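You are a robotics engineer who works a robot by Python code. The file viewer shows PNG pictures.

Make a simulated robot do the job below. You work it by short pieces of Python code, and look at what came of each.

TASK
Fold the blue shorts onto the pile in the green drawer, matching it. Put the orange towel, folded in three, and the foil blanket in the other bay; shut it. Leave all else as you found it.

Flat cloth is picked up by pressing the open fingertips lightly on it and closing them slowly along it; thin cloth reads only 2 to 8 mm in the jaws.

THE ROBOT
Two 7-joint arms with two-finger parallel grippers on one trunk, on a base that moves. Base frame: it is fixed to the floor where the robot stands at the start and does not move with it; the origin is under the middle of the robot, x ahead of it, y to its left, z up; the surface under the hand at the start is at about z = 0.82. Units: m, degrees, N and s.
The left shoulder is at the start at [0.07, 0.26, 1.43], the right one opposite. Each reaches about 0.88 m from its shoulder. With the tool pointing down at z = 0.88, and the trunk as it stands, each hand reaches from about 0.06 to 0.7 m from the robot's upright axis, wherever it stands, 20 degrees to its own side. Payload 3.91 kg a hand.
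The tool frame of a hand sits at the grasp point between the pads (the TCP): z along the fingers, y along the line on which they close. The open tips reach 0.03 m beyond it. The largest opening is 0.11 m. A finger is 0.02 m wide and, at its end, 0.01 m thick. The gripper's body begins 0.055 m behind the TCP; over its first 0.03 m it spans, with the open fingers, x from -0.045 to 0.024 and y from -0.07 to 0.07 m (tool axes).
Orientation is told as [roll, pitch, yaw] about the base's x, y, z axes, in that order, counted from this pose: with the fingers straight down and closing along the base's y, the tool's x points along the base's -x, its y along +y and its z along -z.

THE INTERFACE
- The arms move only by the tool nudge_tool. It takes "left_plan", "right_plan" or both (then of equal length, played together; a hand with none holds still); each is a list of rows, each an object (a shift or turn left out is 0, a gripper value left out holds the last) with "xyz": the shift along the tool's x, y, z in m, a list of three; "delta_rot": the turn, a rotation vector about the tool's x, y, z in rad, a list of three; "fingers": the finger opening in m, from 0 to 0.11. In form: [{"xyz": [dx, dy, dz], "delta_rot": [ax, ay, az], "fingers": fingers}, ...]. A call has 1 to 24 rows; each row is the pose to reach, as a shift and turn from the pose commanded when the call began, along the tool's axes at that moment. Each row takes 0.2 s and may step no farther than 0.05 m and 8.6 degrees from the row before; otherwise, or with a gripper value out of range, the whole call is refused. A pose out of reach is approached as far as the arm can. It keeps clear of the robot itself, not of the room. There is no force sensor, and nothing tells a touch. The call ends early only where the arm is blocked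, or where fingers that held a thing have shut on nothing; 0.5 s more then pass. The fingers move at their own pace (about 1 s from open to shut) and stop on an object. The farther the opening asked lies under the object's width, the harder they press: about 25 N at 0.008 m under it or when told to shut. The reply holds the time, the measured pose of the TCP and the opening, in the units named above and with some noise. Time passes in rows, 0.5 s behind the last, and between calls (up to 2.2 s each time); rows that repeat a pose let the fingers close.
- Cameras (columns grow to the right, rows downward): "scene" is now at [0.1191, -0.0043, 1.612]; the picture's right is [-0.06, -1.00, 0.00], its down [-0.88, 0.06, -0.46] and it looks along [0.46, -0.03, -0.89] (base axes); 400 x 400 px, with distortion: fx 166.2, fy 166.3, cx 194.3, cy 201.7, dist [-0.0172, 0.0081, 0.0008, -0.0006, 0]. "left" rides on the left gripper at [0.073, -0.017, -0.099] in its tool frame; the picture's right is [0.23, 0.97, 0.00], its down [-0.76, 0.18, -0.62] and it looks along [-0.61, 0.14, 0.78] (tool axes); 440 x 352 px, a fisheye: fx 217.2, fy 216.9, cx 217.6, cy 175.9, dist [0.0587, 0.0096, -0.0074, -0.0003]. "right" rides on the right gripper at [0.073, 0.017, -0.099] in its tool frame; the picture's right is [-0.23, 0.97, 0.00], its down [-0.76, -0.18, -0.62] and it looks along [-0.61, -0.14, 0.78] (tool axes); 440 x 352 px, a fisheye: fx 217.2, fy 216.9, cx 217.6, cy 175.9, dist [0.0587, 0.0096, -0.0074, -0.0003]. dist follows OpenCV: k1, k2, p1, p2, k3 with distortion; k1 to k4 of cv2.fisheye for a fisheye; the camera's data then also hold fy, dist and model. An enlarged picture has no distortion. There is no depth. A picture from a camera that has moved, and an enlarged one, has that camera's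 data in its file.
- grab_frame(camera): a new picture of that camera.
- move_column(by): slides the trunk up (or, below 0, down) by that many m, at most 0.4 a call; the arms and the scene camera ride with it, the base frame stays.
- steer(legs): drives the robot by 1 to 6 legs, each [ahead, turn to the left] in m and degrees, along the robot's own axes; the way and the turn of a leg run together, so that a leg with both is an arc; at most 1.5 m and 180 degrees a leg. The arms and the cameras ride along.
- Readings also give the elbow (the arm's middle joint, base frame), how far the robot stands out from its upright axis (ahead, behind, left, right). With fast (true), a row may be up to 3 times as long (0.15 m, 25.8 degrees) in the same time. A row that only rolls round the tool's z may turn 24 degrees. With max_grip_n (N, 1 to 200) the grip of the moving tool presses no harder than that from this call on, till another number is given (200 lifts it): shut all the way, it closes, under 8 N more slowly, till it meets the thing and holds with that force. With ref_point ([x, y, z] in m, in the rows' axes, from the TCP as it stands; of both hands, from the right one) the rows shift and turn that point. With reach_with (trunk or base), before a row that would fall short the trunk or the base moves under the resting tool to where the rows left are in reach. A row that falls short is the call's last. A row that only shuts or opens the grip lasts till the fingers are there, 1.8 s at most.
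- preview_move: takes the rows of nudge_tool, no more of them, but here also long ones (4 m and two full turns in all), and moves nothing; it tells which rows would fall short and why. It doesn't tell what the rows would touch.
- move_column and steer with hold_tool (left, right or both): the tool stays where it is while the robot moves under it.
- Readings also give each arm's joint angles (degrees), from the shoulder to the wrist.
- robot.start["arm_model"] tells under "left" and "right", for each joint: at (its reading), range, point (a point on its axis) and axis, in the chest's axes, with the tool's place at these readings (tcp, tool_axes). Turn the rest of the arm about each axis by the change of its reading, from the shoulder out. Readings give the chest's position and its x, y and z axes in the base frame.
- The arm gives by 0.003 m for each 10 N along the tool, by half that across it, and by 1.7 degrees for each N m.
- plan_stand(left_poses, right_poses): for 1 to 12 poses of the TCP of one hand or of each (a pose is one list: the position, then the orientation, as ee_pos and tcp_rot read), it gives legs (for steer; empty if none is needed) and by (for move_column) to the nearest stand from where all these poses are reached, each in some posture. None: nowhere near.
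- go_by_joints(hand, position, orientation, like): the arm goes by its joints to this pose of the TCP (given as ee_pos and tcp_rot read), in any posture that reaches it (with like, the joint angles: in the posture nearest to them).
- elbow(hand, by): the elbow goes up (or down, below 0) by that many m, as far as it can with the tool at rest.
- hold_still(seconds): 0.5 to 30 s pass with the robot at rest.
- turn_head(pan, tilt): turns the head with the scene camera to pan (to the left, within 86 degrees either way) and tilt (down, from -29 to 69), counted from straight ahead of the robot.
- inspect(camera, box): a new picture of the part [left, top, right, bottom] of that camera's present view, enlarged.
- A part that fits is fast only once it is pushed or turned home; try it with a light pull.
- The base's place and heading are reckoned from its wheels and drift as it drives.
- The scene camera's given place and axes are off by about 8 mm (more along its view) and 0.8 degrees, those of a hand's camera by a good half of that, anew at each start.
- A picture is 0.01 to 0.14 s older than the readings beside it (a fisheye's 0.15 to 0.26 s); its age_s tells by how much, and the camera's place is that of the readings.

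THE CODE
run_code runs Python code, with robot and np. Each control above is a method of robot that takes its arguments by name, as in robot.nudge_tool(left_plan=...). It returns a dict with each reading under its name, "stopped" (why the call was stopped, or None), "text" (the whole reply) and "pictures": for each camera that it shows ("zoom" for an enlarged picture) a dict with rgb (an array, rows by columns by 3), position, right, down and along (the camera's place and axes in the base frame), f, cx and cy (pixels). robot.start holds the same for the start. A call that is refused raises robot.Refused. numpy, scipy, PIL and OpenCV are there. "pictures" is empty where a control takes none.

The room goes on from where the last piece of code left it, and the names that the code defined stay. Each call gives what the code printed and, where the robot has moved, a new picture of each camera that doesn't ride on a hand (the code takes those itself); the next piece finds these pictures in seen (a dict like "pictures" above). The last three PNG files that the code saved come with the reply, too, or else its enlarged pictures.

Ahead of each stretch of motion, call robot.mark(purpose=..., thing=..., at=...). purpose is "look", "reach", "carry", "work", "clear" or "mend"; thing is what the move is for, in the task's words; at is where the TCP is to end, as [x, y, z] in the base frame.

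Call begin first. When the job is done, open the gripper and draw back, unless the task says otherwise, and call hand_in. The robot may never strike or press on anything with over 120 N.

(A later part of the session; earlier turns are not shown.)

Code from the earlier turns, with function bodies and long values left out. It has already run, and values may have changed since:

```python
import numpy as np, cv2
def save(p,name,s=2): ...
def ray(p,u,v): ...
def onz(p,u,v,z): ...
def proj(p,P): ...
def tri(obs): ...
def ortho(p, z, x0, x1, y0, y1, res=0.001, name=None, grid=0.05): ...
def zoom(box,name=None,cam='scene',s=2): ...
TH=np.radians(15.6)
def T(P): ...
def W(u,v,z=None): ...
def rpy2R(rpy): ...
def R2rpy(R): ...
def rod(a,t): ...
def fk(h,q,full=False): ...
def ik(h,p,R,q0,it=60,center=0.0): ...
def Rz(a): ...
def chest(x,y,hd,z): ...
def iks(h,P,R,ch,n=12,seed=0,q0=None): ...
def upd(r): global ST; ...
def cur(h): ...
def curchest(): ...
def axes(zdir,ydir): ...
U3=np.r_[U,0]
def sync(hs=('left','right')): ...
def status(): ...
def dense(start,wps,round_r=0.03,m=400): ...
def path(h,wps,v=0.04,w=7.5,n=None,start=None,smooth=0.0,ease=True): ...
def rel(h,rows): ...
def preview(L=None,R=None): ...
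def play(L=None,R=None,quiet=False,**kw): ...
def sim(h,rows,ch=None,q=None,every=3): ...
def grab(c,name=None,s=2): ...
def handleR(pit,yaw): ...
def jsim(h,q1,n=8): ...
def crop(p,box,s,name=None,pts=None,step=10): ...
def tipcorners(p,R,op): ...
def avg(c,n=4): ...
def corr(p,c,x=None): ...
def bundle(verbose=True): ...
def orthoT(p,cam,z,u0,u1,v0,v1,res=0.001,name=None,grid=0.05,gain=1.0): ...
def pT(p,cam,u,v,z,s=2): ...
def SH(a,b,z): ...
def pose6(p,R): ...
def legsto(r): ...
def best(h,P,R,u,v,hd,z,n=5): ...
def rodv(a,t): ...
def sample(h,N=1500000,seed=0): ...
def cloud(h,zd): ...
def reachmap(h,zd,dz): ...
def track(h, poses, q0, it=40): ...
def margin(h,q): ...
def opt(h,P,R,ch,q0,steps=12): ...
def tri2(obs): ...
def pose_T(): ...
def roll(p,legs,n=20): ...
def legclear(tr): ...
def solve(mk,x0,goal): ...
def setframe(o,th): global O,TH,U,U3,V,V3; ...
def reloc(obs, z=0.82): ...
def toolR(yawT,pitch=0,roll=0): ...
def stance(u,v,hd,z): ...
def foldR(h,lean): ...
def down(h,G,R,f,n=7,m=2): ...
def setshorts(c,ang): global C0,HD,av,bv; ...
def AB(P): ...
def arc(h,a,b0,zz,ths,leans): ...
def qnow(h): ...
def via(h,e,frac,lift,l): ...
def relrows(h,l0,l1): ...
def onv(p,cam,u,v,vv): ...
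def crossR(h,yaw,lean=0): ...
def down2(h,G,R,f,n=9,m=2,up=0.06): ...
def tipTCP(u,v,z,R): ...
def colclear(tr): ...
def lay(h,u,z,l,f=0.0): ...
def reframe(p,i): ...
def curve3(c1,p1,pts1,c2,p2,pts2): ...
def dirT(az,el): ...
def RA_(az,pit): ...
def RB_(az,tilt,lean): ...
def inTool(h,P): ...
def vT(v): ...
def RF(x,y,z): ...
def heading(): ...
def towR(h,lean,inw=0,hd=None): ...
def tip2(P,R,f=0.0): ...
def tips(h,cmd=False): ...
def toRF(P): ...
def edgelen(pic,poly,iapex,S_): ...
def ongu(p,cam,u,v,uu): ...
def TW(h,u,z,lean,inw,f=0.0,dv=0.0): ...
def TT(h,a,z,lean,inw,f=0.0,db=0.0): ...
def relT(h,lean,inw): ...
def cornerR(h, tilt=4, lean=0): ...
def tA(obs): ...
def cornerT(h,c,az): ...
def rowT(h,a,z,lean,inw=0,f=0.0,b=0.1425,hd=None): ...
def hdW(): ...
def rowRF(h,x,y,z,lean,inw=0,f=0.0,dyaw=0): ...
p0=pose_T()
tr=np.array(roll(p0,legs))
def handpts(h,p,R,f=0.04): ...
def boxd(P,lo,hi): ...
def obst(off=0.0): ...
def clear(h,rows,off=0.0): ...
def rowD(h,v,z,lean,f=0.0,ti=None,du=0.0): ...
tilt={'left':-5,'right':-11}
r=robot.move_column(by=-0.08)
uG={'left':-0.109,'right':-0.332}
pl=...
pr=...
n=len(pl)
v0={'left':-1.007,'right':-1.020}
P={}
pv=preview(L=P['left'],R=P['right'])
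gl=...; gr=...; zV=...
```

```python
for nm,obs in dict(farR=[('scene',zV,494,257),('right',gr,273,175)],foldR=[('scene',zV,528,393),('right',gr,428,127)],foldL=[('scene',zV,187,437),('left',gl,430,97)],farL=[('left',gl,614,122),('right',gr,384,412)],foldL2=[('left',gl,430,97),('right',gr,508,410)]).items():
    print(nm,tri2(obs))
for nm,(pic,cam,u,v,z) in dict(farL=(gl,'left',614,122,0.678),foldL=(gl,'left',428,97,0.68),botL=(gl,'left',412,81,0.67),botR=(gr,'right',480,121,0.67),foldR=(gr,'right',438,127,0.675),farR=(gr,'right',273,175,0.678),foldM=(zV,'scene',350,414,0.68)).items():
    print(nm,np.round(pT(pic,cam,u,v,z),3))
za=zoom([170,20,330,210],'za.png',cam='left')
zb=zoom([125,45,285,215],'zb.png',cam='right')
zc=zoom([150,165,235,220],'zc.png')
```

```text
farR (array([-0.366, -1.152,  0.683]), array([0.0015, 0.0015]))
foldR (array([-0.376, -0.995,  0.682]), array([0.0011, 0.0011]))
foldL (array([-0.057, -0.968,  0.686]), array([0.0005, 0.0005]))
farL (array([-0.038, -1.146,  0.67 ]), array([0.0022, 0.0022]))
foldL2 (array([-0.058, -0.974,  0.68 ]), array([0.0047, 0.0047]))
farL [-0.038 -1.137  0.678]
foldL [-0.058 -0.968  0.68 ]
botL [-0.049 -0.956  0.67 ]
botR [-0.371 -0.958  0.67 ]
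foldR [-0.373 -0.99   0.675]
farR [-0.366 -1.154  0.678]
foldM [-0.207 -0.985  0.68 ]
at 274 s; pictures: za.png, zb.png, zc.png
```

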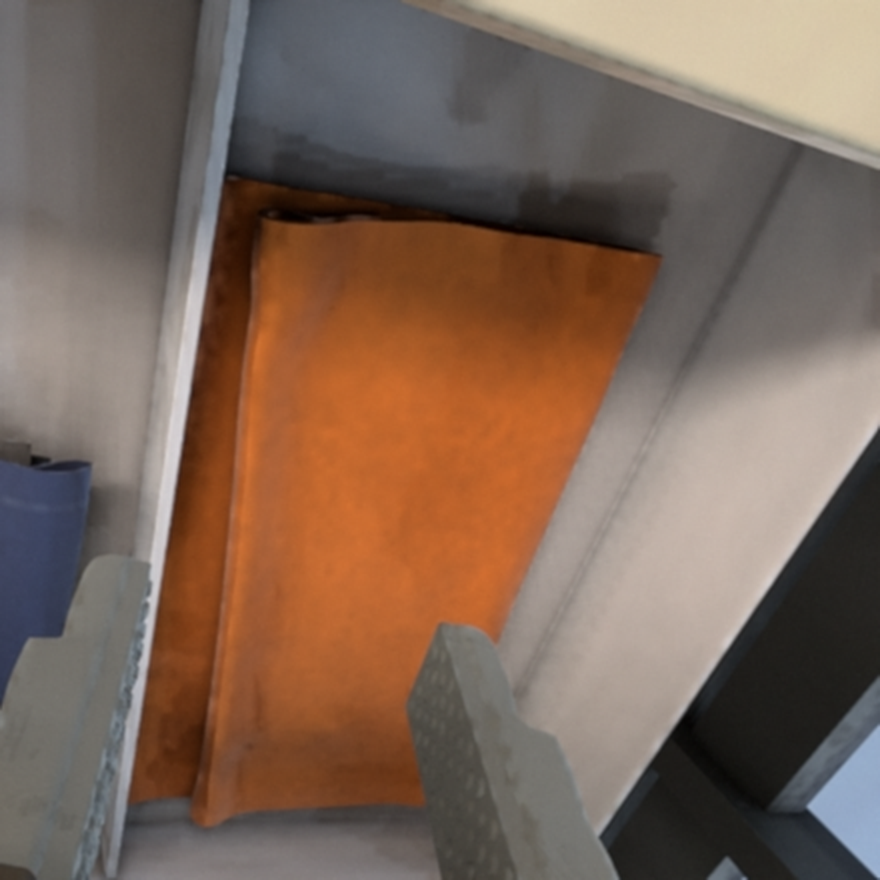

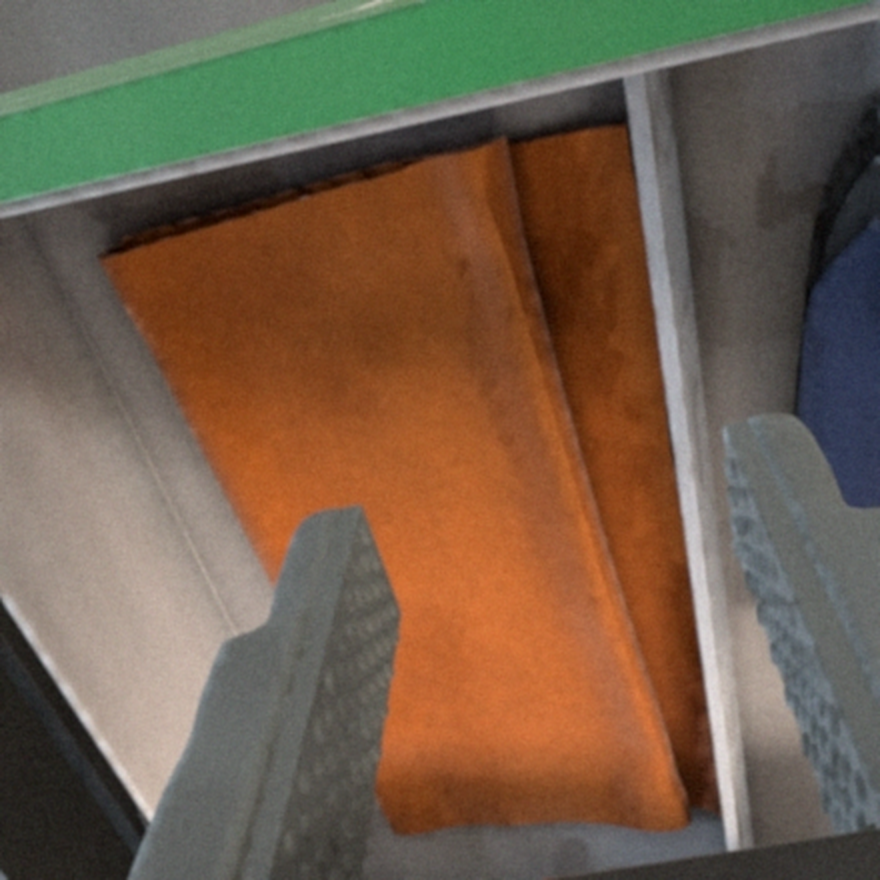

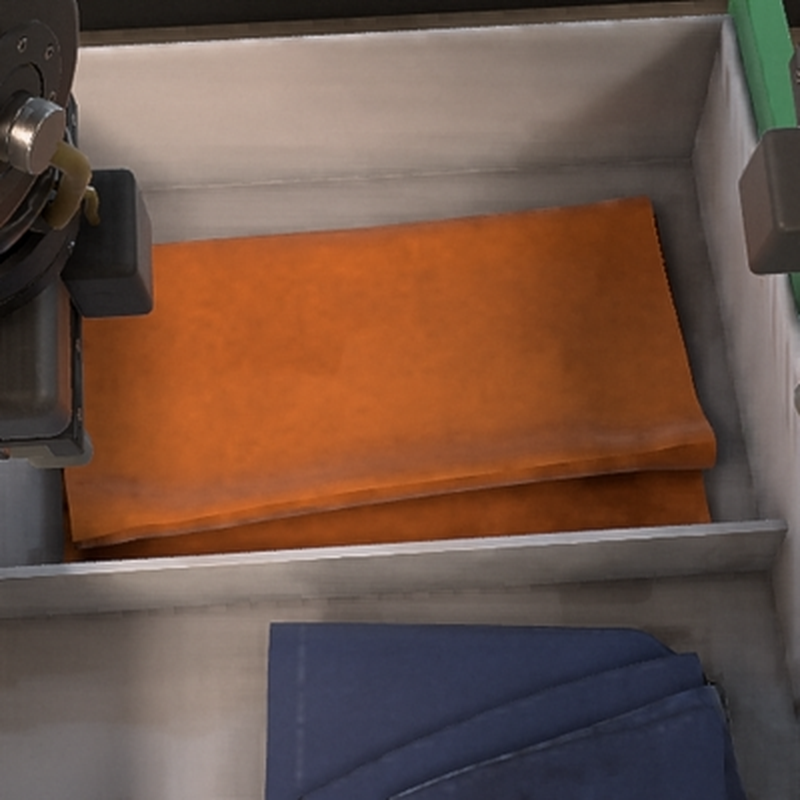

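```python
uG['right']=-0.315
rows=path('right',[rowD('right',-0.975,0.83,11,f=0.046,ti=-5),rowD('right',-1.0,0.755,8,f=0.042,ti=-8),rowD('right',-1.0,0.722,8,f=0.042,ti=-8)],n=9,smooth=0.02)
print(clear('right',rows), clear('right',[rowD('right',-1.0,0.677,8,f=0.042,ti=-8),rowD('right',-0.977,0.685,8,f=0.025,ti=-8)]))
pv=preview(R=rows)
if 'every row' in str(pv):
    robot.mark(purpose='mend',thing='orange towel',at=[float(x) for x in rowD('right',-0.977,0.685,8,ti=-8)[0]])
    play(R=rows)
    gr2=grab('right','gr.png')
    zb=zoom([130,40,310,220],'zb.png',cam='right')
```

```text
{('fing', 'div'): 0.023} {('cam', 'panel'): 0.015, ('body', 'div'): 0.038, ('body', 'shorts'): 0.02, ('fing', 'div'): 0.002, ('fing', 'shorts'): 0.027}
every row is in reach
left T [-0.096 -0.923  0.928] W [ 0.58  -0.671  0.928] rpy [14.1, 0.1, -162.0] open 0.0504 err [ 0.6  0.  -0.9] 0.2 q [106.7, 8.5, -115.3, 131.0, -69.2, -13.9, 119.8] elbT [ 0.087 -0.949  1.299]
right T [-0.312 -0.996  0.751] W [ 0.398 -0.808  0.751] rpy [-8.1, 7.8, 17.2] open 0.0429 err [-0.6 -0.8 -0.2] 0.3 q [85.4, 3.9, -126.1, 92.4, -61.5, -14.2, 89.3] elbT [-0.461 -0.954  1.154]
base [0.3551, -0.3091, -72.1] [-0.198 -0.509] chest z 1.2022 out [0.54, 0.28, 0.37, 0.33] t 276.7 stopped None
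at 277 s; pictures: scene, gr.png, zb.png
```

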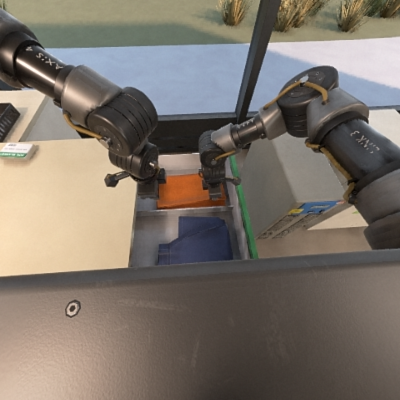

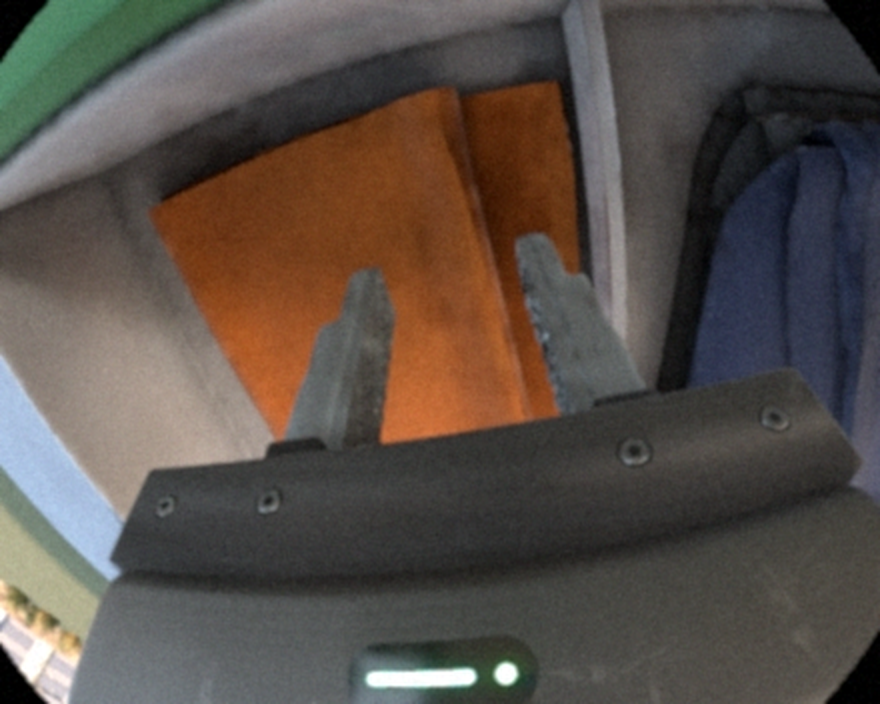

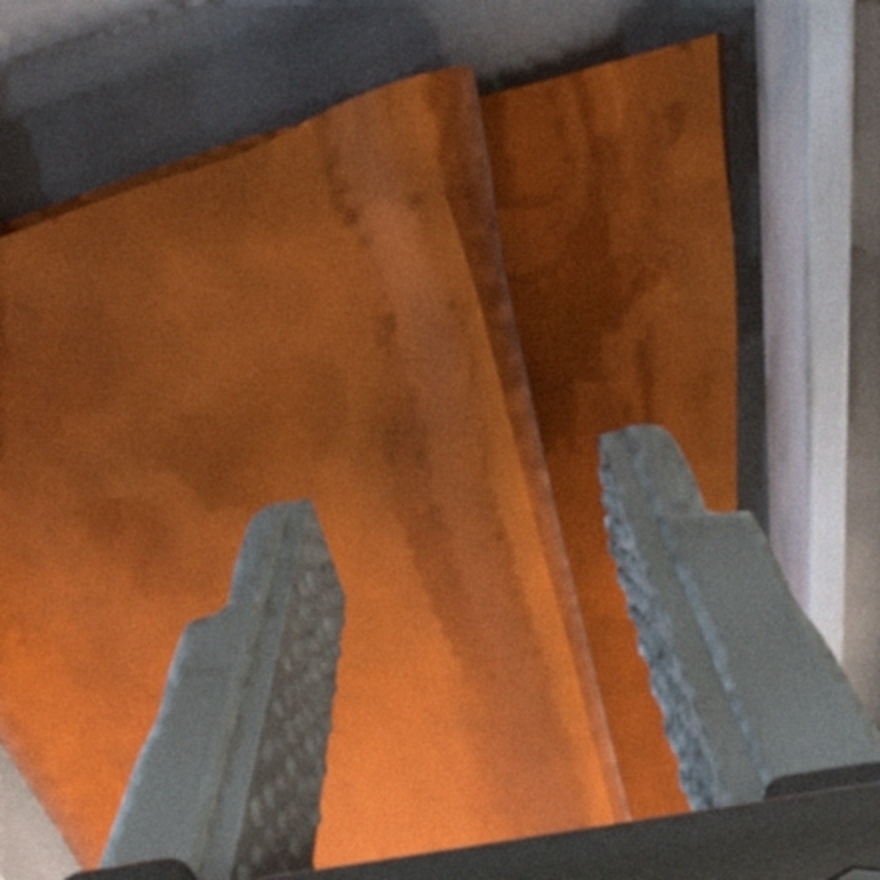

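```python
for nm,obs in dict(farR=[('scene',zV,494,257),('right',gr,273,175),('right',gr2,151,211)],ridge=[('scene',zV,528,388),('right',gr,430,126),('right',gr2,450,88)],bot=[('right',gr,481,120),('right',gr2,559,83)],divtop=[('right',gr,480,100),('right',gr2,582,2)]).items():
    print(nm,tri2(obs))
for nm,(u,v,z) in dict(bot=(559,83,0.669),bot2=(579,250,0.669),fold=(457,92,0.682),fold2=(488,230,0.682),fold3=(525,410,0.682),ridgeBase=(420,200,0.678),divfoot=(590,250,0.665),divtop=(608,250,0.71)).items():
    print(nm,np.round(pT(gr2,'right',u,v,z),3))
print(T(tips('right')))
```

```text
farR (array([-0.366, -1.152,  0.683]), array([0.0016, 0.0017, 0.0013]))
ridge (array([-0.375, -0.995,  0.688]), array([0.0015, 0.0022, 0.0013]))
bot (array([-0.37 , -0.956,  0.669]), array([0.0011, 0.0011]))
divtop (array([-0.392, -0.948,  0.707]), array([0.0004, 0.0004]))
bot [-0.369 -0.956  0.669]
bot2 [-0.3   -0.957  0.669]
fold [-0.372 -0.994  0.682]
fold2 [-0.318 -0.993  0.682]
fold3 [-0.225 -0.989  0.682]
ridgeBase [-0.334 -1.018  0.678]
divfoot [-0.298 -0.951  0.665]
divtop [-0.313 -0.951  0.71 ]
[-0.316 -1.001  0.722]
at 277 s; pictures: none, as the robot has not moved
```

```python
vc=-1.003
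rows=[rowD('right',vc,z,8,f=0.042,ti=-7) for z in (0.708,0.694,0.684,0.679)]
for f in (0.036,0.030,0.024,0.018,0.012):
    rows.append(rowD('right',vc-0.85*(0.042-f)/2,0.6785,8,f=f,ti=-7))
p,R,_=rows[-1]; rows.append((p,R,0.0))
print(clear('right',rows))
pv=preview(R=rows)
if 'every row' in str(pv):
    play(R=rows)
    print(T(tips('right')),T(tips('right',True)))
    gr2=grab('right','gr.png')
```

```text
{('cam', 'panel'): 0.014, ('body', 'div'): 0.037, ('body', 'shorts'): 0.024, ('fing', 'div'): 0.016, ('fing', 'shorts'): 0.044}
every row is in reach
left T [-0.096 -0.923  0.928] W [ 0.58  -0.671  0.928] rpy [14.1, 0.1, -162.0] open 0.0504 err [ 0.6  0.1 -0.9] 0.2 q [106.8, 8.5, -115.2, 131.1, -69.2, -13.8, 119.9] elbT [ 0.087 -0.949  1.299]
right T [-0.312 -1.012  0.708] W [ 0.403 -0.822  0.708] rpy [-7.9, 7.1, 17.3] open 0.0051 err [-0.7 -0.5 -0.2] 0.3 q [78.9, 4.2, -124.6, 82.4, -59.4, -15.6, 80.5] elbT [-0.463 -0.946  1.111]
base [0.3551, -0.3091, -72.1] [-0.198 -0.509] chest z 1.2018 out [0.55, 0.28, 0.37, 0.34] t 284.0 stopped None
[-0.316 -1.016  0.678] [-0.315 -1.016  0.678]
at 284 s; pictures: scene, gr.png
```

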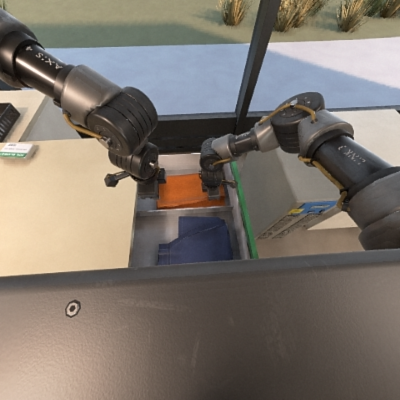

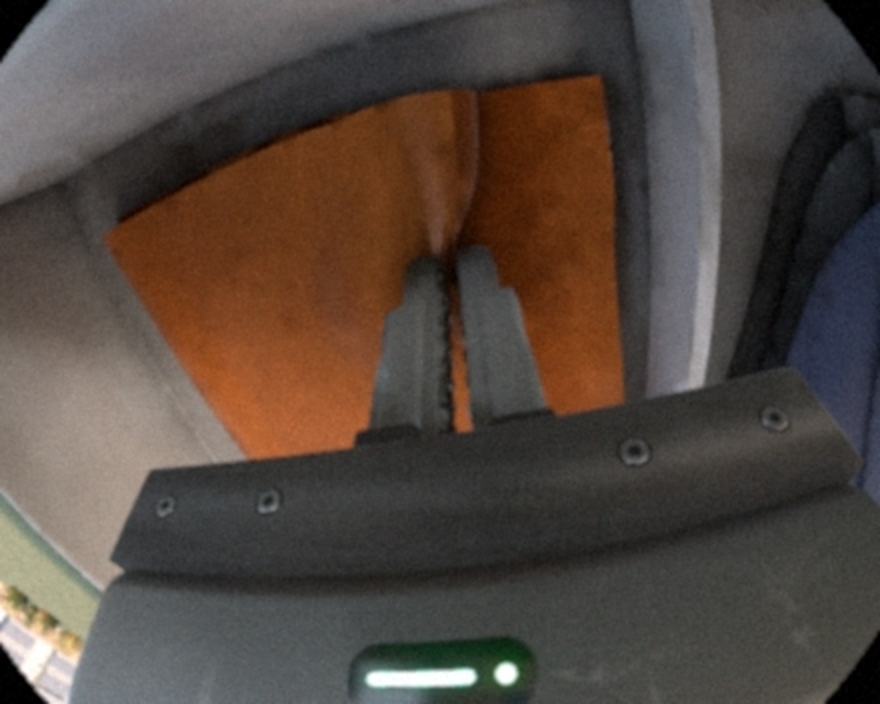

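```python
rows=[rowD('right',v,z,l,ti=-7) for v,z,l in ((-1.015,0.684,8),(-1.011,0.691,7.5),(-1.004,0.695,7),(-0.996,0.695,6.5),(-0.989,0.692,6),(-0.985,0.687,5),(-0.984,0.684,5))]
print(clear('right',rows))
pv=preview(R=rows)
if 'every row' in str(pv):
    play(R=rows)
    gr2=grab('right','gr.png')
    for nm,(u,v,z) in dict().items(): pass
    gl=grab('left','gl.png')
```

```text
{('cam', 'panel'): 0.019, ('body', 'div'): 0.042, ('body', 'shorts'): 0.031, ('fing', 'div'): 0.017, ('fing', 'shorts'): 0.043}
every row is in reach
left T [-0.096 -0.923  0.928] W [ 0.58  -0.671  0.928] rpy [14.1, 0.1, -162.0] open 0.0504 err [ 0.6  0.  -0.9] 0.2 q [106.8, 8.5, -115.2, 131.1, -69.2, -13.8, 119.9] elbT [ 0.087 -0.949  1.299]
right T [-0.312 -0.982  0.714] W [ 0.394 -0.793  0.714] rpy [-5.1, 6.8, 17.6] open 0.0048 err [-0.3 -0.3  0.2] 0.2 q [78.9, 5.4, -123.0, 88.2, -62.0, -15.9, 84.0] elbT [-0.471 -0.946  1.112]
base [0.3551, -0.3091, -72.1] [-0.198 -0.509] chest z 1.2018 out [0.52, 0.28, 0.37, 0.34] t 285.8 stopped None
at 286 s; pictures: scene, gr.png, gl.png
```

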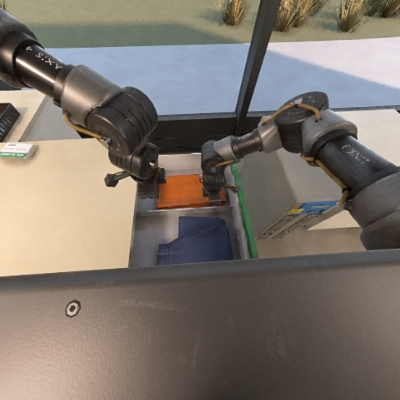

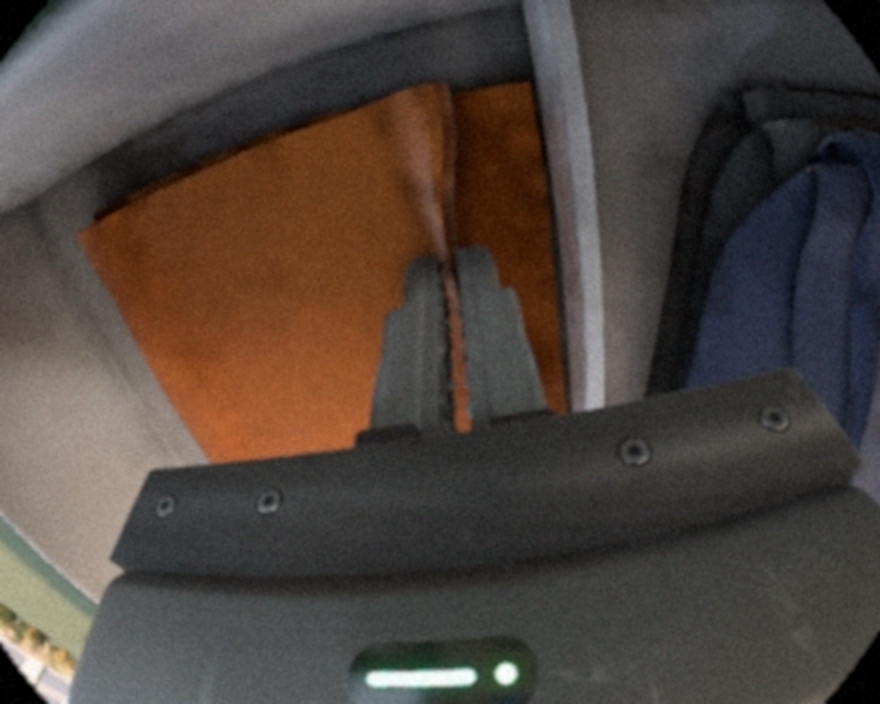

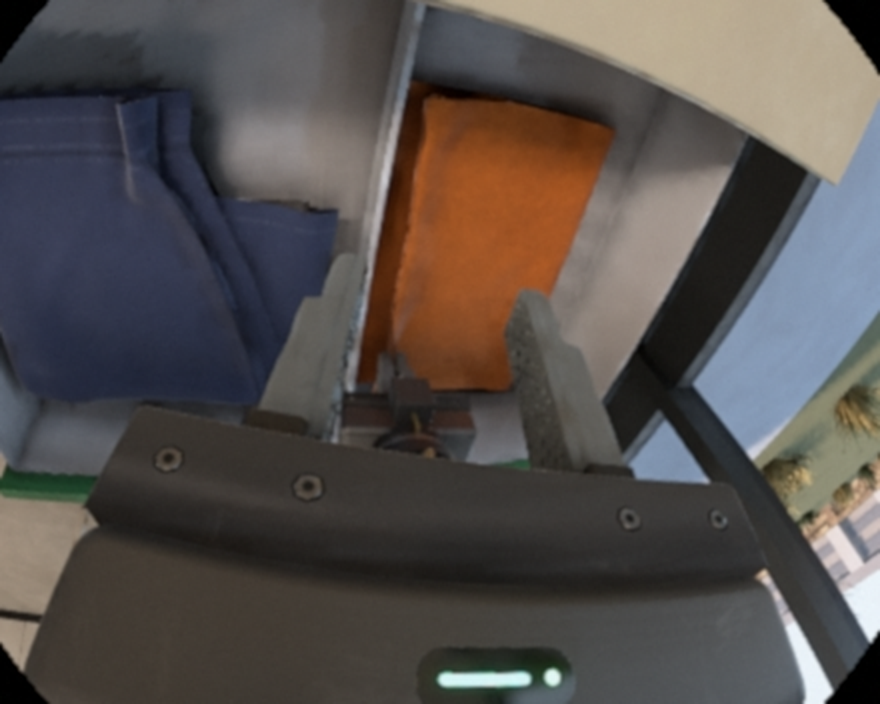

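```python
for nm,(u,v,z) in dict(bot=(531,82,0.669),bot2=(555,270,0.669),fold=(455,110,0.685),ridge=(440,85,0.695),farR=(79,237,0.683),farRb=(97,214,0.67),far2=(210,462,0.68),divtop=(580,250,0.71)).items():
    print(nm,np.round(pT(gr2,'right',u,v,z),3))
for nm,(u,v,z) in dict(farL=(613,128,0.675),foldL=(427,98,0.68),foldM=(405,250,0.685)).items():
    print(nm,np.round(pT(gl,'left',u,v,z),3))
zb=zoom([150,20,310,160],'zb.png',cam='right')
```

```text
bot [-0.369 -0.951  0.669]
bot2 [-0.306 -0.952  0.669]
fold [-0.365 -0.974  0.685]
ridge [-0.373 -0.976  0.695]
farR [-0.367 -1.136  0.683]
farRb [-0.373 -1.134  0.67 ]
far2 [-0.234 -1.14   0.68 ]
divtop [-0.327 -0.948  0.71 ]
farL [-0.043 -1.141  0.675]
foldL [-0.059 -0.967  0.68 ]
foldM [-0.188 -0.975  0.685]
at 286 s; pictures: zb.png
```

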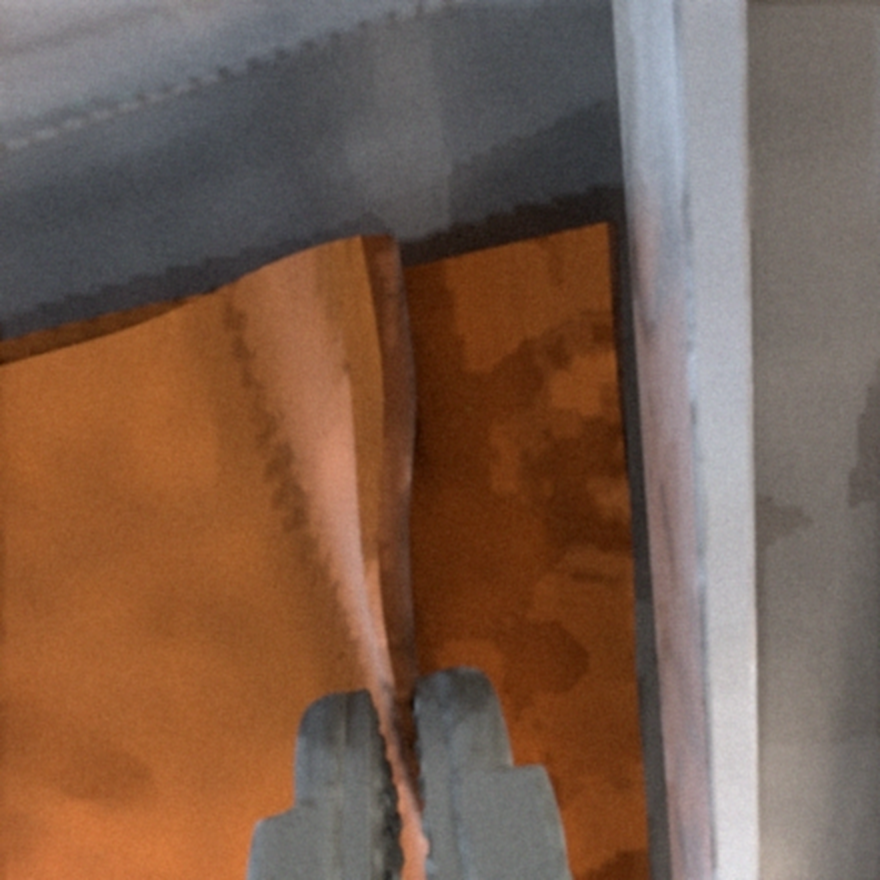

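```python
print(np.round(toolR(0,30,0),3), np.round(U3,3))
print(robot.start['arm_model']['left'] if False else [ (j.get('range') if isinstance(j,dict) else None) for j in robot.start['arm_model']['left'].get('joints',[])] if isinstance(robot.start['arm_model']['left'],dict) else type(robot.start['arm_model']['left']))
res=iks('left',W(0.49,-1.2,0.852),toolR(-8,45,0),stance(-0.17,-0.56,-95,1.15),n=8)
print(res)
print(opt('left',W(0.49,-1.2,0.852),toolR(-8,45,0),stance(-0.17,-0.56,-95,1.15),qnow('left')))
```

```text
[[-0.823 -0.311  0.475]
 [-0.269  0.951  0.155]
 [-0.5    0.    -0.866]] [0.951 0.311 0.   ]
[]
[(np.float64(29.961219627096355), array([ 74.7336706 ,   6.96121963,  82.44599718,  55.68244477,
        49.24277024,   4.26938547, -59.5176547 ])), (np.float64(29.414471566011997), array([ 78.14539084,   6.41447157,  90.97061252,  57.85062782,
        42.88048541,   8.58699551, -66.23427322])), (np.float64(25.313642644064416), array([ 39.45505001,  43.88124291, -15.20070226,  63.8286132 ,
        -1.47954121, -89.68635736,  76.48377776])), (np.float64(14.929806032544306), array([ 60.67374591,  14.23546562,  40.05267801,  45.90813654,
        69.07019397, -26.24707963, -30.48096035])), (np.float64(2.2533253143286345), array([  94.29017726,   42.2193208 , -136.83894176,   48.72976403,
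        -64.38379842,  -14.34928286, -169.74667469])), (np.float64(2.0), array([  94.18269188,   42.34429422, -136.30608241,   48.68264508,
        -64.54183667,  -14.70353562, -170.        ]))]
(array([ 48.85659452,  47.46599517, -20.84406215,  55.31345242,
       -50.26654864, -84.45970055, 121.58966382]), np.float64(30.540299449683246))
at 286 s; pictures: none, as the robot has not moved
```

```python
FLIP=np.diag([-1.,-1.,1.])
for st in [(-0.198,-0.509,-90.2),(-0.198,-0.56,-90.2),(-0.202,-0.555,-99)]:
    for cz in (1.20,1.10):
        ch=stance(*st,cz)
        for yaw,pit in ((-8,30),(-8,45),(-20,30),(-20,40)):
            out=[]
            for fl in (0,1):
                R=toolR(yaw,pit,0)@(FLIP if fl else np.eye(3))
                res=iks('left',W(0.485,-1.2,0.851),R,ch,n=6)
                out.append((round(float(res[0][0]),1),np.round(res[0][1]).astype(int).tolist()) if res else None)
            print(st,cz,yaw,pit,out)
```

```text
(-0.198, -0.509, -90.2) 1.2 -8 30 [None, None]
(-0.198, -0.509, -90.2) 1.2 -8 45 [None, None]
(-0.198, -0.509, -90.2) 1.2 -20 30 [None, None]
(-0.198, -0.509, -90.2) 1.2 -20 40 [(21.5, [59, 31, -21, 24, 1, -60, 60]), (16.9, [64, 33, -34, 19, -16, -56, -100])]
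(-0.198, -0.509, -90.2) 1.1 -8 30 [None, None]
(-0.198, -0.509, -90.2) 1.1 -8 45 [(31.0, [65, 34, -31, 33, -1, -78, 73]), (25.6, [71, 36, -40, 28, -24, -74, -84])]
(-0.198, -0.509, -90.2) 1.1 -20 30 [(26.6, [68, 34, -12, 29, -11, -77, 58]), (9.2, [90, 28, 138, 15, 30, 48, 78])]
(-0.198, -0.509, -90.2) 1.1 -20 40 [(37.9, [60, 36, -18, 43, -8, -77, 63]), (29.3, [89, 16, 105, 31, 40, 23, 99])]
(-0.198, -0.56, -90.2) 1.2 -8 30 [(35.4, [53, 34, -9, 37, -5, -78, 68]), (21.0, [83, 22, 126, 28, 34, 34, 98])]
(-0.198, -0.56, -90.2) 1.2 -8 45 [(38.2, [48, 37, -25, 46, 4, -77, 74]), (39.9, [54, 41, -36, 42, -27, -73, -74])]
(-0.198, -0.56, -90.2) 1.2 -20 30 [(38.5, [47, 35, -2, 45, -10, -76, 59]), (32.7, [82, 19, 111, 35, 42, 16, 96])]
(-0.198, -0.56, -90.2) 1.2 -20 40 [(41.1, [42, 37, -11, 53, -3, -74, 63]), (46.1, [49, 43, -26, 48, -34, -68, -82])]
(-0.198, -0.56, -90.2) 1.1 -8 30 [(27.9, [66, 27, -6, 30, 56, -78, 5]), (25.6, [97, 17, 121, 43, 36, 34, 91])]
(-0.198, -0.56, -90.2) 1.1 -8 45 [(30.1, [81, 7, 82, 47, 52, 10, -60]), (30.1, [59, 43, -26, 50, -45, -85, -68])]
(-0.198, -0.56, -90.2) 1.1 -20 30 [(25.5, [89, 16, 93, 40, 58, 8, -78]), (36.2, [94, 15, 107, 46, 48, 17, 89])]
(-0.198, -0.56, -90.2) 1.1 -20 40 [(29.9, [83, 7, 84, 54, 52, -1, -76]), (29.6, [86, 7, 92, 56, 46, 3, 97])]
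(-0.202, -0.555, -99) 1.2 -8 30 [(32.7, [39, 42, 7, 48, -6, -82, 66]), (28.0, [57, 52, -27, 30, -54, -62, -60])]
(-0.202, -0.555, -99) 1.2 -8 45 [(39.4, [74, 16, 98, 50, 37, 10, -65]), (40.6, [42, 52, -22, 50, -37, -74, -66])]
(-0.202, -0.555, -99) 1.2 -20 30 [(35.3, [35, 42, 14, 54, -12, -80, 58]), (34.8, [83, 25, 112, 47, 41, 9, 89])]
(-0.202, -0.555, -99) 1.2 -20 40 [(39.8, [74, 17, 96, 55, 40, -4, -77]), (40.7, [37, 54, -14, 54, -43, -67, -73])]
(-0.202, -0.555, -99) 1.1 -8 30 [(24.8, [89, 25, 93, 43, 59, 13, -71]), (31.0, [98, 25, 116, 53, 37, 26, 87])]
(-0.202, -0.555, -99) 1.1 -8 45 [(36.8, [82, 14, 88, 59, 47, 6, -70]), (36.6, [87, 14, 99, 62, 37, 12, 100])]
(-0.202, -0.555, -99) 1.1 -20 30 [(30.2, [91, 23, 98, 53, 54, 7, -90]), (37.1, [95, 23, 106, 56, 47, 12, 83])]
(-0.202, -0.555, -99) 1.1 -20 40 [(32.5, [82, 15, 86, 62, 51, -6, -83]), (38.1, [87, 15, 95, 64, 45, -1, 90])]
at 286 s; pictures: none, as the robot has not moved
```

```python
rows=[rowD('right',-0.983,0.684,5,f=0.014,ti=-7),rowD('right',-0.982,0.685,5,f=0.021,ti=-7),rowD('right',-0.982,0.690,5,f=0.021,ti=-7),rowD('right',-0.981,0.70,5,f=0.021,ti=-7),rowD('right',-0.980,0.715,5,f=0.021,ti=-7)]
rows+=path('right',[rowD('right',-0.975,0.80,7,f=0.021,ti=-5),tip2(W(-0.37,-0.96,0.875),toolR(-5,6,0),0.021),tip2(W(-0.46,-0.95,0.885),toolR(-10,22,0),0.021)],n=11,smooth=0.03,start=rows[-1],ease=False)
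print(clear('right',rows))
print([np.round(T(p+0.03*R[:,2]),3).tolist() for p,R,f in rows])
pv=preview(R=rows)
if 'every row' in str(pv):
    robot.mark(purpose='clear',thing='orange towel',at=[float(x) for x in rows[-1][0]])
    play(R=rows)
    zc=zoom([145,160,240,225],'zc.png')
    za=zoom([170,20,330,210],'za.png',cam='left')
```

```text
{('cam', 'panel'): 0.021, ('body', 'shorts'): 0.031, ('fing', 'div'): 0.01, ('fing', 'shorts'): 0.036}
[[-0.315, -0.983, 0.684], [-0.315, -0.982, 0.685], [-0.315, -0.982, 0.69], [-0.315, -0.981, 0.7], [-0.315, -0.98, 0.715], [-0.315, -0.978, 0.741], [-0.315, -0.977, 0.766], [-0.315, -0.975, 0.792], [-0.325, -0.972, 0.813], [-0.339, -0.968, 0.833], [-0.354, -0.964, 0.852], [-0.368, -0.961, 0.872], [-0.39, -0.958, 0.877], [-0.413, -0.955, 0.88], [-0.437, -0.953, 0.882], [-0.46, -0.95, 0.885]]
every row is in reach
left T [-0.097 -0.923  0.928] W [ 0.58  -0.671  0.928] rpy [14.1, 0.1, -162.0] open 0.0504 err [ 0.2  0.1 -0.9] 0.2 q [106.8, 8.5, -115.2, 131.1, -69.2, -13.8, 119.9] elbT [ 0.087 -0.949  1.298]
right T [-0.471 -0.949  0.913] W [ 0.232 -0.812  0.913] rpy [0.0, -21.9, 8.2] open 0.0209 err [-0.2 -0.6  0.4] 0.1 q [97.0, 56.6, -109.8, 122.5, -55.1, 1.9, 73.7] elbT [-0.759 -0.806  1.22 ]
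base [0.3551, -0.309, -72.1] [-0.198 -0.509] chest z 1.2017 out [0.51, 0.28, 0.37, 0.63] t 289.4 stopped None
at 289 s; pictures: scene, zc.png, za.png
```

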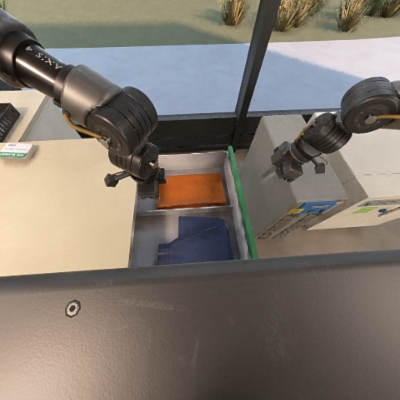

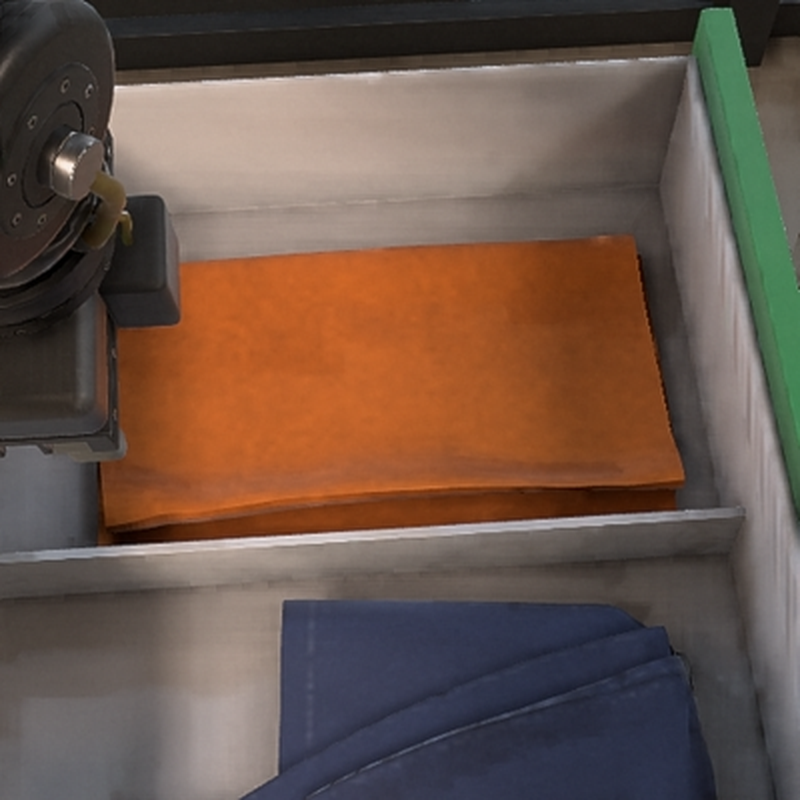

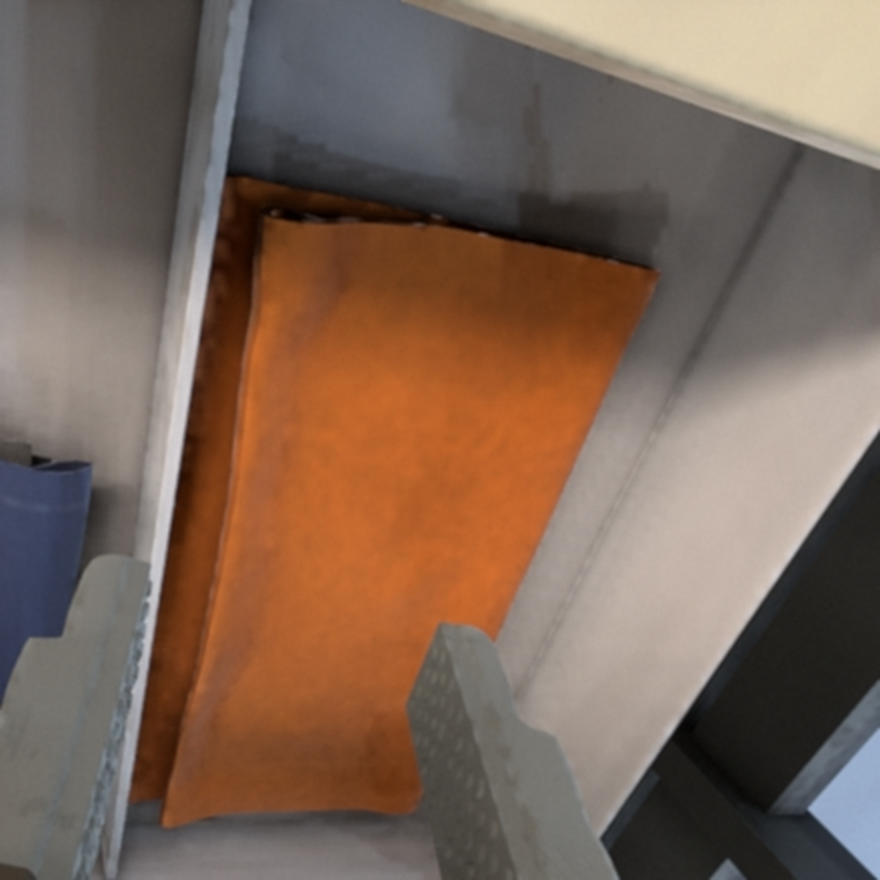

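```python
am=robot.start['arm_model']['left']
print(type(am), list(am.keys()) if isinstance(am,dict) else len(am))
try:
    print([(k,v['range']) for k,v in am.items() if isinstance(v,dict) and 'range' in v])
    print([j['range'] for j in am['joints']])
except Exception as e: print(e)
for st in [(-0.198,-0.555,-90.2),(-0.2,-0.555,-96)]:
  for cz in (1.20,1.14):
    ch=stance(*st,cz)
    for yaw,pit in ((-10,35),(-15,45)):
        R=toolR(yaw,pit,0)@FLIP
        res=iks('left',W(0.485,-1.2,0.851),R,ch,n=24)
        print(st,cz,yaw,pit)
        for m,q in sorted(res,key=lambda x:x[1][2]):
            if q[2]<0: print('    ',round(float(m)),np.round(q).astype(int).tolist())
```

```text
<class 'dict'> ['at', 'range', 'point', 'axis', 'slides', 'tcp', 'tool_axes']
[]
'joints'
(-0.198, -0.555, -90.2) 1.2 -10 35
     20 [67, 39, -46, 22, -45, -57, -64]
     21 [66, 39, -44, 23, -44, -58, -64]
     23 [65, 39, -41, 25, -43, -60, -67]
     25 [64, 39, -38, 27, -41, -62, -69]
     26 [63, 39, -36, 28, -40, -64, -71]
     27 [62, 39, -34, 29, -39, -65, -72]
     27 [62, 39, -34, 29, -39, -65, -73]
     32 [58, 39, -26, 34, -32, -70, -81]
     38 [51, 35, -15, 40, -7, -76, -107]
     38 [50, 33, -12, 40, 5, -76, -119]
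(-0.198, -0.555, -90.2) 1.2 -15 45
     37 [63, 44, -58, 39, -46, -58, -52]
     39 [59, 44, -50, 41, -41, -62, -59]
     41 [56, 44, -44, 43, -37, -65, -65]
     43 [53, 43, -38, 45, -31, -68, -73]
     44 [52, 43, -35, 46, -29, -69, -76]
     44 [52, 43, -35, 46, -28, -70, -77]
     44 [50, 42, -33, 47, -25, -71, -81]
     44 [50, 42, -31, 48, -23, -71, -84]
     41 [45, 37, -21, 50, 5, -74, -114]
     37 [45, 32, -16, 47, 24, -71, -135]
(-0.198, -0.555, -90.2) 1.14 -10 35
     20 [77, 40, -58, 22, -60, -53, -50]
     26 [71, 42, -44, 28, -56, -63, -57]
     26 [71, 42, -44, 28, -56, -63, -57]
     29 [69, 42, -38, 31, -54, -67, -61]
     29 [68, 42, -37, 31, -54, -67, -61]
     30 [67, 42, -34, 32, -53, -69, -63]
     33 [64, 42, -29, 35, -49, -73, -68]
     37 [60, 41, -22, 39, -43, -78, -76]
     30 [53, 37, -11, 48, -13, -85, -106]
     30 [52, 36, -11, 49, -3, -85, -115]
(-0.198, -0.555, -90.2) 1.14 -15 45
     27 [67, 46, -54, 44, -57, -63, -48]
     32 [63, 46, -44, 46, -52, -68, -56]
     36 [59, 46, -37, 49, -48, -72, -62]
     39 [58, 45, -35, 50, -45, -74, -66]
     39 [57, 45, -34, 50, -45, -74, -67]
     40 [56, 45, -33, 50, -43, -75, -68]
     39 [55, 45, -31, 51, -41, -76, -71]
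     39 [55, 45, -30, 52, -40, -76, -72]
     33 [46, 40, -19, 58, -2, -82, -111]
     34 [46, 37, -18, 57, 16, -81, -128]
(-0.2, -0.555, -96) 1.2 -10 35
     30 [60, 49, -41, 33, -54, -58, -54]
     31 [60, 49, -39, 33, -53, -59, -55]
     32 [59, 49, -37, 34, -52, -60, -57]
     32 [58, 49, -37, 34, -52, -61, -57]
     33 [57, 49, -32, 35, -50, -63, -60]
     35 [54, 49, -27, 37, -48, -66, -64]
     35 [54, 49, -27, 37, -48, -66, -64]
     41 [48, 47, -15, 43, -37, -74, -78]
     36 [42, 42, -4, 49, -13, -79, -103]
     35 [41, 41, -3, 50, -5, -80, -112]
(-0.2, -0.555, -96) 1.2 -15 45
     34 [55, 54, -50, 47, -50, -60, -48]
     37 [52, 53, -43, 48, -47, -63, -53]
     40 [49, 52, -37, 50, -44, -66, -59]
     45 [46, 52, -30, 51, -39, -69, -65]
     45 [44, 51, -28, 52, -37, -70, -68]
     45 [44, 51, -27, 52, -36, -70, -69]
     43 [42, 50, -24, 53, -32, -72, -75]
     42 [40, 49, -21, 54, -28, -73, -79]
     39 [35, 44, -11, 57, -1, -76, -109]
     40 [35, 40, -8, 56, 17, -75, -127]
(-0.2, -0.555, -96) 1.14 -10 35
     18 [69, 52, -46, 35, -66, -59, -45]
     18 [67, 52, -43, 35, -66, -61, -47]
     19 [67, 51, -42, 35, -65, -61, -47]
     20 [65, 51, -38, 36, -64, -64, -50]
     21 [63, 51, -32, 38, -63, -67, -53]
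     34 [52, 48, -10, 46, -50, -81, -72]
     28 [44, 44, 0, 55, -20, -87, -102]
     27 [43, 43, 0, 56, -12, -88, -109]
(-0.2, -0.555, -96) 1.14 -15 45
     23 [60, 56, -45, 51, -61, -65, -44]
     29 [52, 54, -30, 54, -55, -72, -55]
     29 [52, 54, -30, 54, -55, -72, -55]
     30 [51, 54, -27, 55, -54, -73, -58]
     31 [50, 53, -25, 55, -53, -74, -60]
     33 [49, 53, -24, 56, -51, -75, -62]
     37 [45, 51, -17, 58, -44, -78, -70]
     31 [36, 44, -8, 64, 6, -84, -120]
     31 [37, 46, -7, 64, -9, -84, -107]
at 289 s; pictures: none, as the robot has not moved
```

```python
p0=pose_T(); tr=roll(p0,[[0.045,0]]); print(np.round(np.array(tr)[-1],3),legclear(tr),colclear(tr))
robot.mark(purpose='reach',thing='foil blanket',at=[float(x) for x in W(0.487,-1.201,0.852)])
r=robot.steer(legs=[[0.045,0]]); upd(r); sync(); status()
zU=zoom([0,120,150,270],'zU.png')
zW=zoom([0,135,60,175],'zW.png')
```

```text
Traceback (most recent call last):
  File "code141", line 1, in <module>
    p0=pose_T(); tr=roll(p0,[[0.045,0]]); print(np.round(np.array(tr)[-1],3),legclear(tr),colclear(tr))
                                                                                          ~~~~~~~~^^^^
  File "code59", line 10, in colclear
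    best=min(best,boxd(P,[DRW[0],DRW[2]],[DRW[1],DRW[3]]).min(),boxd(P,[0,-1.285],[0.67,0]).min())
                  ^^^^^^^^^^^^^^^^^^^^^^^^^^^^^^^^^^^^^^^^^^^
AttributeError: 'float' object has no attribute 'min'
at 289 s; pictures: none, as the robot has not moved
```

```python
def boxd(P,lo,hi):
    P=np.atleast_2d(P); d=np.maximum(np.maximum(np.array(lo)-P,P-np.array(hi)),0); return np.linalg.norm(d,axis=1)
def clear(h,rows,off=0.0,thr=0.045):
    out={}
    for p,R,f in rows:
        for k,Pp in handpts(h,p,R,max(f,0.012)).items():
            for nm,(lo,hi) in obst(off).items():
                out[(k,nm)]=min(out.get((k,nm),9),float(boxd(Pp,lo,hi).min()))
    return {k:round(v,3) for k,v in out.items() if v<thr}
p0=pose_T(); tr=roll(p0,[[0.045,0]]); print(np.round(np.array(tr)[-1],3),legclear(tr),colclear(tr))
robot.mark(purpose='reach',thing='foil blanket',at=[float(x) for x in W(0.487,-1.201,0.852)])
r=robot.steer(legs=[[0.045,0]]); upd(r); sync(); status()
zU=zoom([0,120,150,270],'zU.png')
zW=zoom([0,135,60,175],'zW.png')
```

```text
[ -0.198  -0.554 -90.203] 0.218 (np.float64(0.045), np.float64(0.338))
left T [-0.097 -0.966  0.929] W [ 0.593 -0.712  0.929] rpy [14.2, 0.1, -162.0] open 0.0504 err [0. 0. 0.] 0.0 q [106.8, 8.5, -115.2, 131.1, -69.2, -13.8, 119.9] elbT [ 0.086 -0.994  1.299]
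right T [-0.472 -0.991  0.914] W [ 0.245 -0.852  0.914] rpy [-0.1, -21.8, 8.2] open 0.0209 err [0. 0. 0.] 0.0 q [97.0, 56.5, -109.8, 122.6, -55.2, 1.9, 73.8] elbT [-0.76  -0.851  1.22 ]
base [0.3684, -0.3556, -72.3] [-0.2   -0.558] chest z 1.2018 out [0.51, 0.28, 0.37, 0.63] t 291.0 stopped None
at 291 s; pictures: scene, zU.png, zW.png
```

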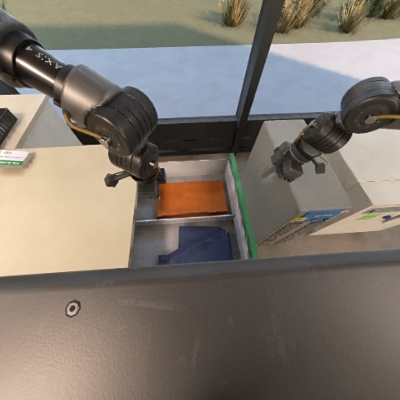

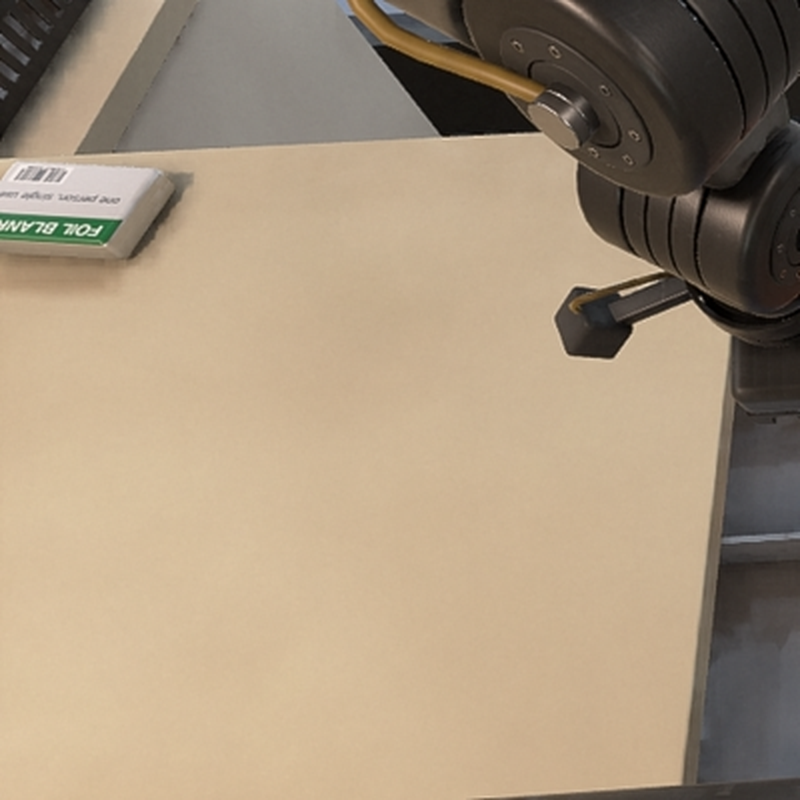

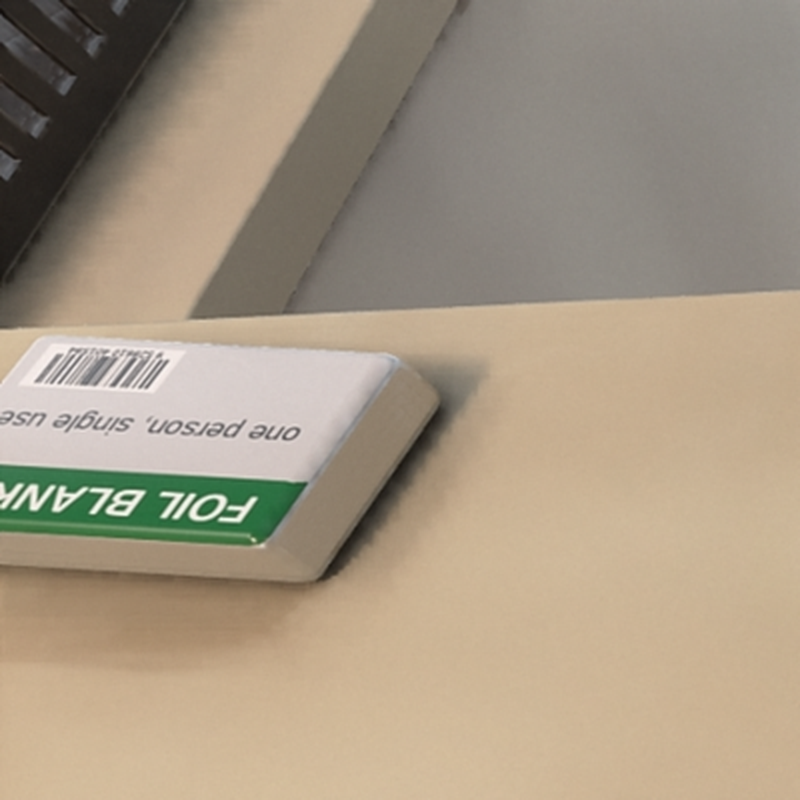

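```python
print([np.round(pT(zU,'scene',u,v,0.82),3).tolist() for u,v in ((5,158),(520,133),(728,350),(682,780))])
for z in (0.845,0.85,0.853):
    print(z,[np.round(pT(zW,'scene',u,v,z),3).tolist() for u,v in ((36,338),(396,355),(264,547))])
print([np.round(pT(zW,'scene',u,v,0.822),3).tolist() for u,v in ((441,402),(318,584),(0,566))])
Rg=toolR(-10,42,0)@FLIP
Pg=W(0.488,-1.2,0.852)
Ppre=Pg-0.075*Rg[:,2]+np.array([0,0,0.02])
rows=path('left',[(W(0.12,-1.06,0.99),towR('left',10,-15,np.degrees(TH)-90),0.08),(Ppre,Rg,0.11),(Pg,Rg,0.11)],n=22,smooth=0.04)
pv=preview(L=rows)
q0=qnow('left'); ch=curchest()
res=iks('left',Ppre,Rg,ch,n=30)
for m,q in sorted(res,key=lambda x:x[1][2]): print(round(float(m)),np.round(q).astype(int).tolist())
```

```text
[[0.619, -1.285, 0.82], [0.195, -1.283, 0.82], [-0.001, -1.048, 0.82], [-0.001, -0.75, 0.82]]
0.845 [[0.572, -1.252, 0.845], [0.455, -1.236, 0.845], [0.465, -1.159, 0.845]]
0.85 [[0.564, -1.246, 0.85], [0.449, -1.231, 0.85], [0.458, -1.155, 0.85]]
0.853 [[0.56, -1.243, 0.853], [0.445, -1.228, 0.853], [0.455, -1.152, 0.853]]
[[0.462, -1.239, 0.822], [0.471, -1.164, 0.822], [0.573, -1.179, 0.822]]
every row is in reach
3 [99, 34, -144, 51, -64, -6, 13]
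10 [89, 40, -108, 45, -74, -29, -4]
8 [85, 42, -94, 43, -76, -39, -10]
7 [83, 42, -86, 43, -77, -44, -13]
7 [81, 42, -82, 43, -77, -47, -15]
7 [79, 43, -75, 42, -77, -52, -18]
10 [67, 42, -43, 45, -74, -74, -34]
13 [64, 42, -35, 47, -71, -78, -39]
19 [59, 41, -26, 50, -65, -85, -48]
20 [58, 41, -24, 51, -64, -86, -50]
21 [46, 37, -22, 64, 17, -94, -123]
24 [56, 40, -21, 53, -60, -88, -55]
26 [54, 40, -18, 55, -55, -89, -60]
21 [45, 38, -18, 65, -1, -94, -107]
25 [53, 40, -17, 57, -51, -90, -64]
12 [66, 7, 43, 46, 72, -23, 142]
15 [69, 5, 51, 48, 69, -16, 137]
17 [71, 4, 57, 50, 67, -11, 134]
24 [76, 1, 74, 54, 58, 1, 123]
23 [79, 0, 84, 57, 52, 6, 116]
23 [81, 0, 86, 57, 50, 8, 114]
23 [83, 0, 94, 59, 44, 12, 109]
24 [92, 1, 116, 64, 24, 19, 91]
3 [101, 8, 144, 65, -5, 22, 67]
2 [101, 9, 145, 65, -7, 21, 66]
at 291 s; pictures: scene
```

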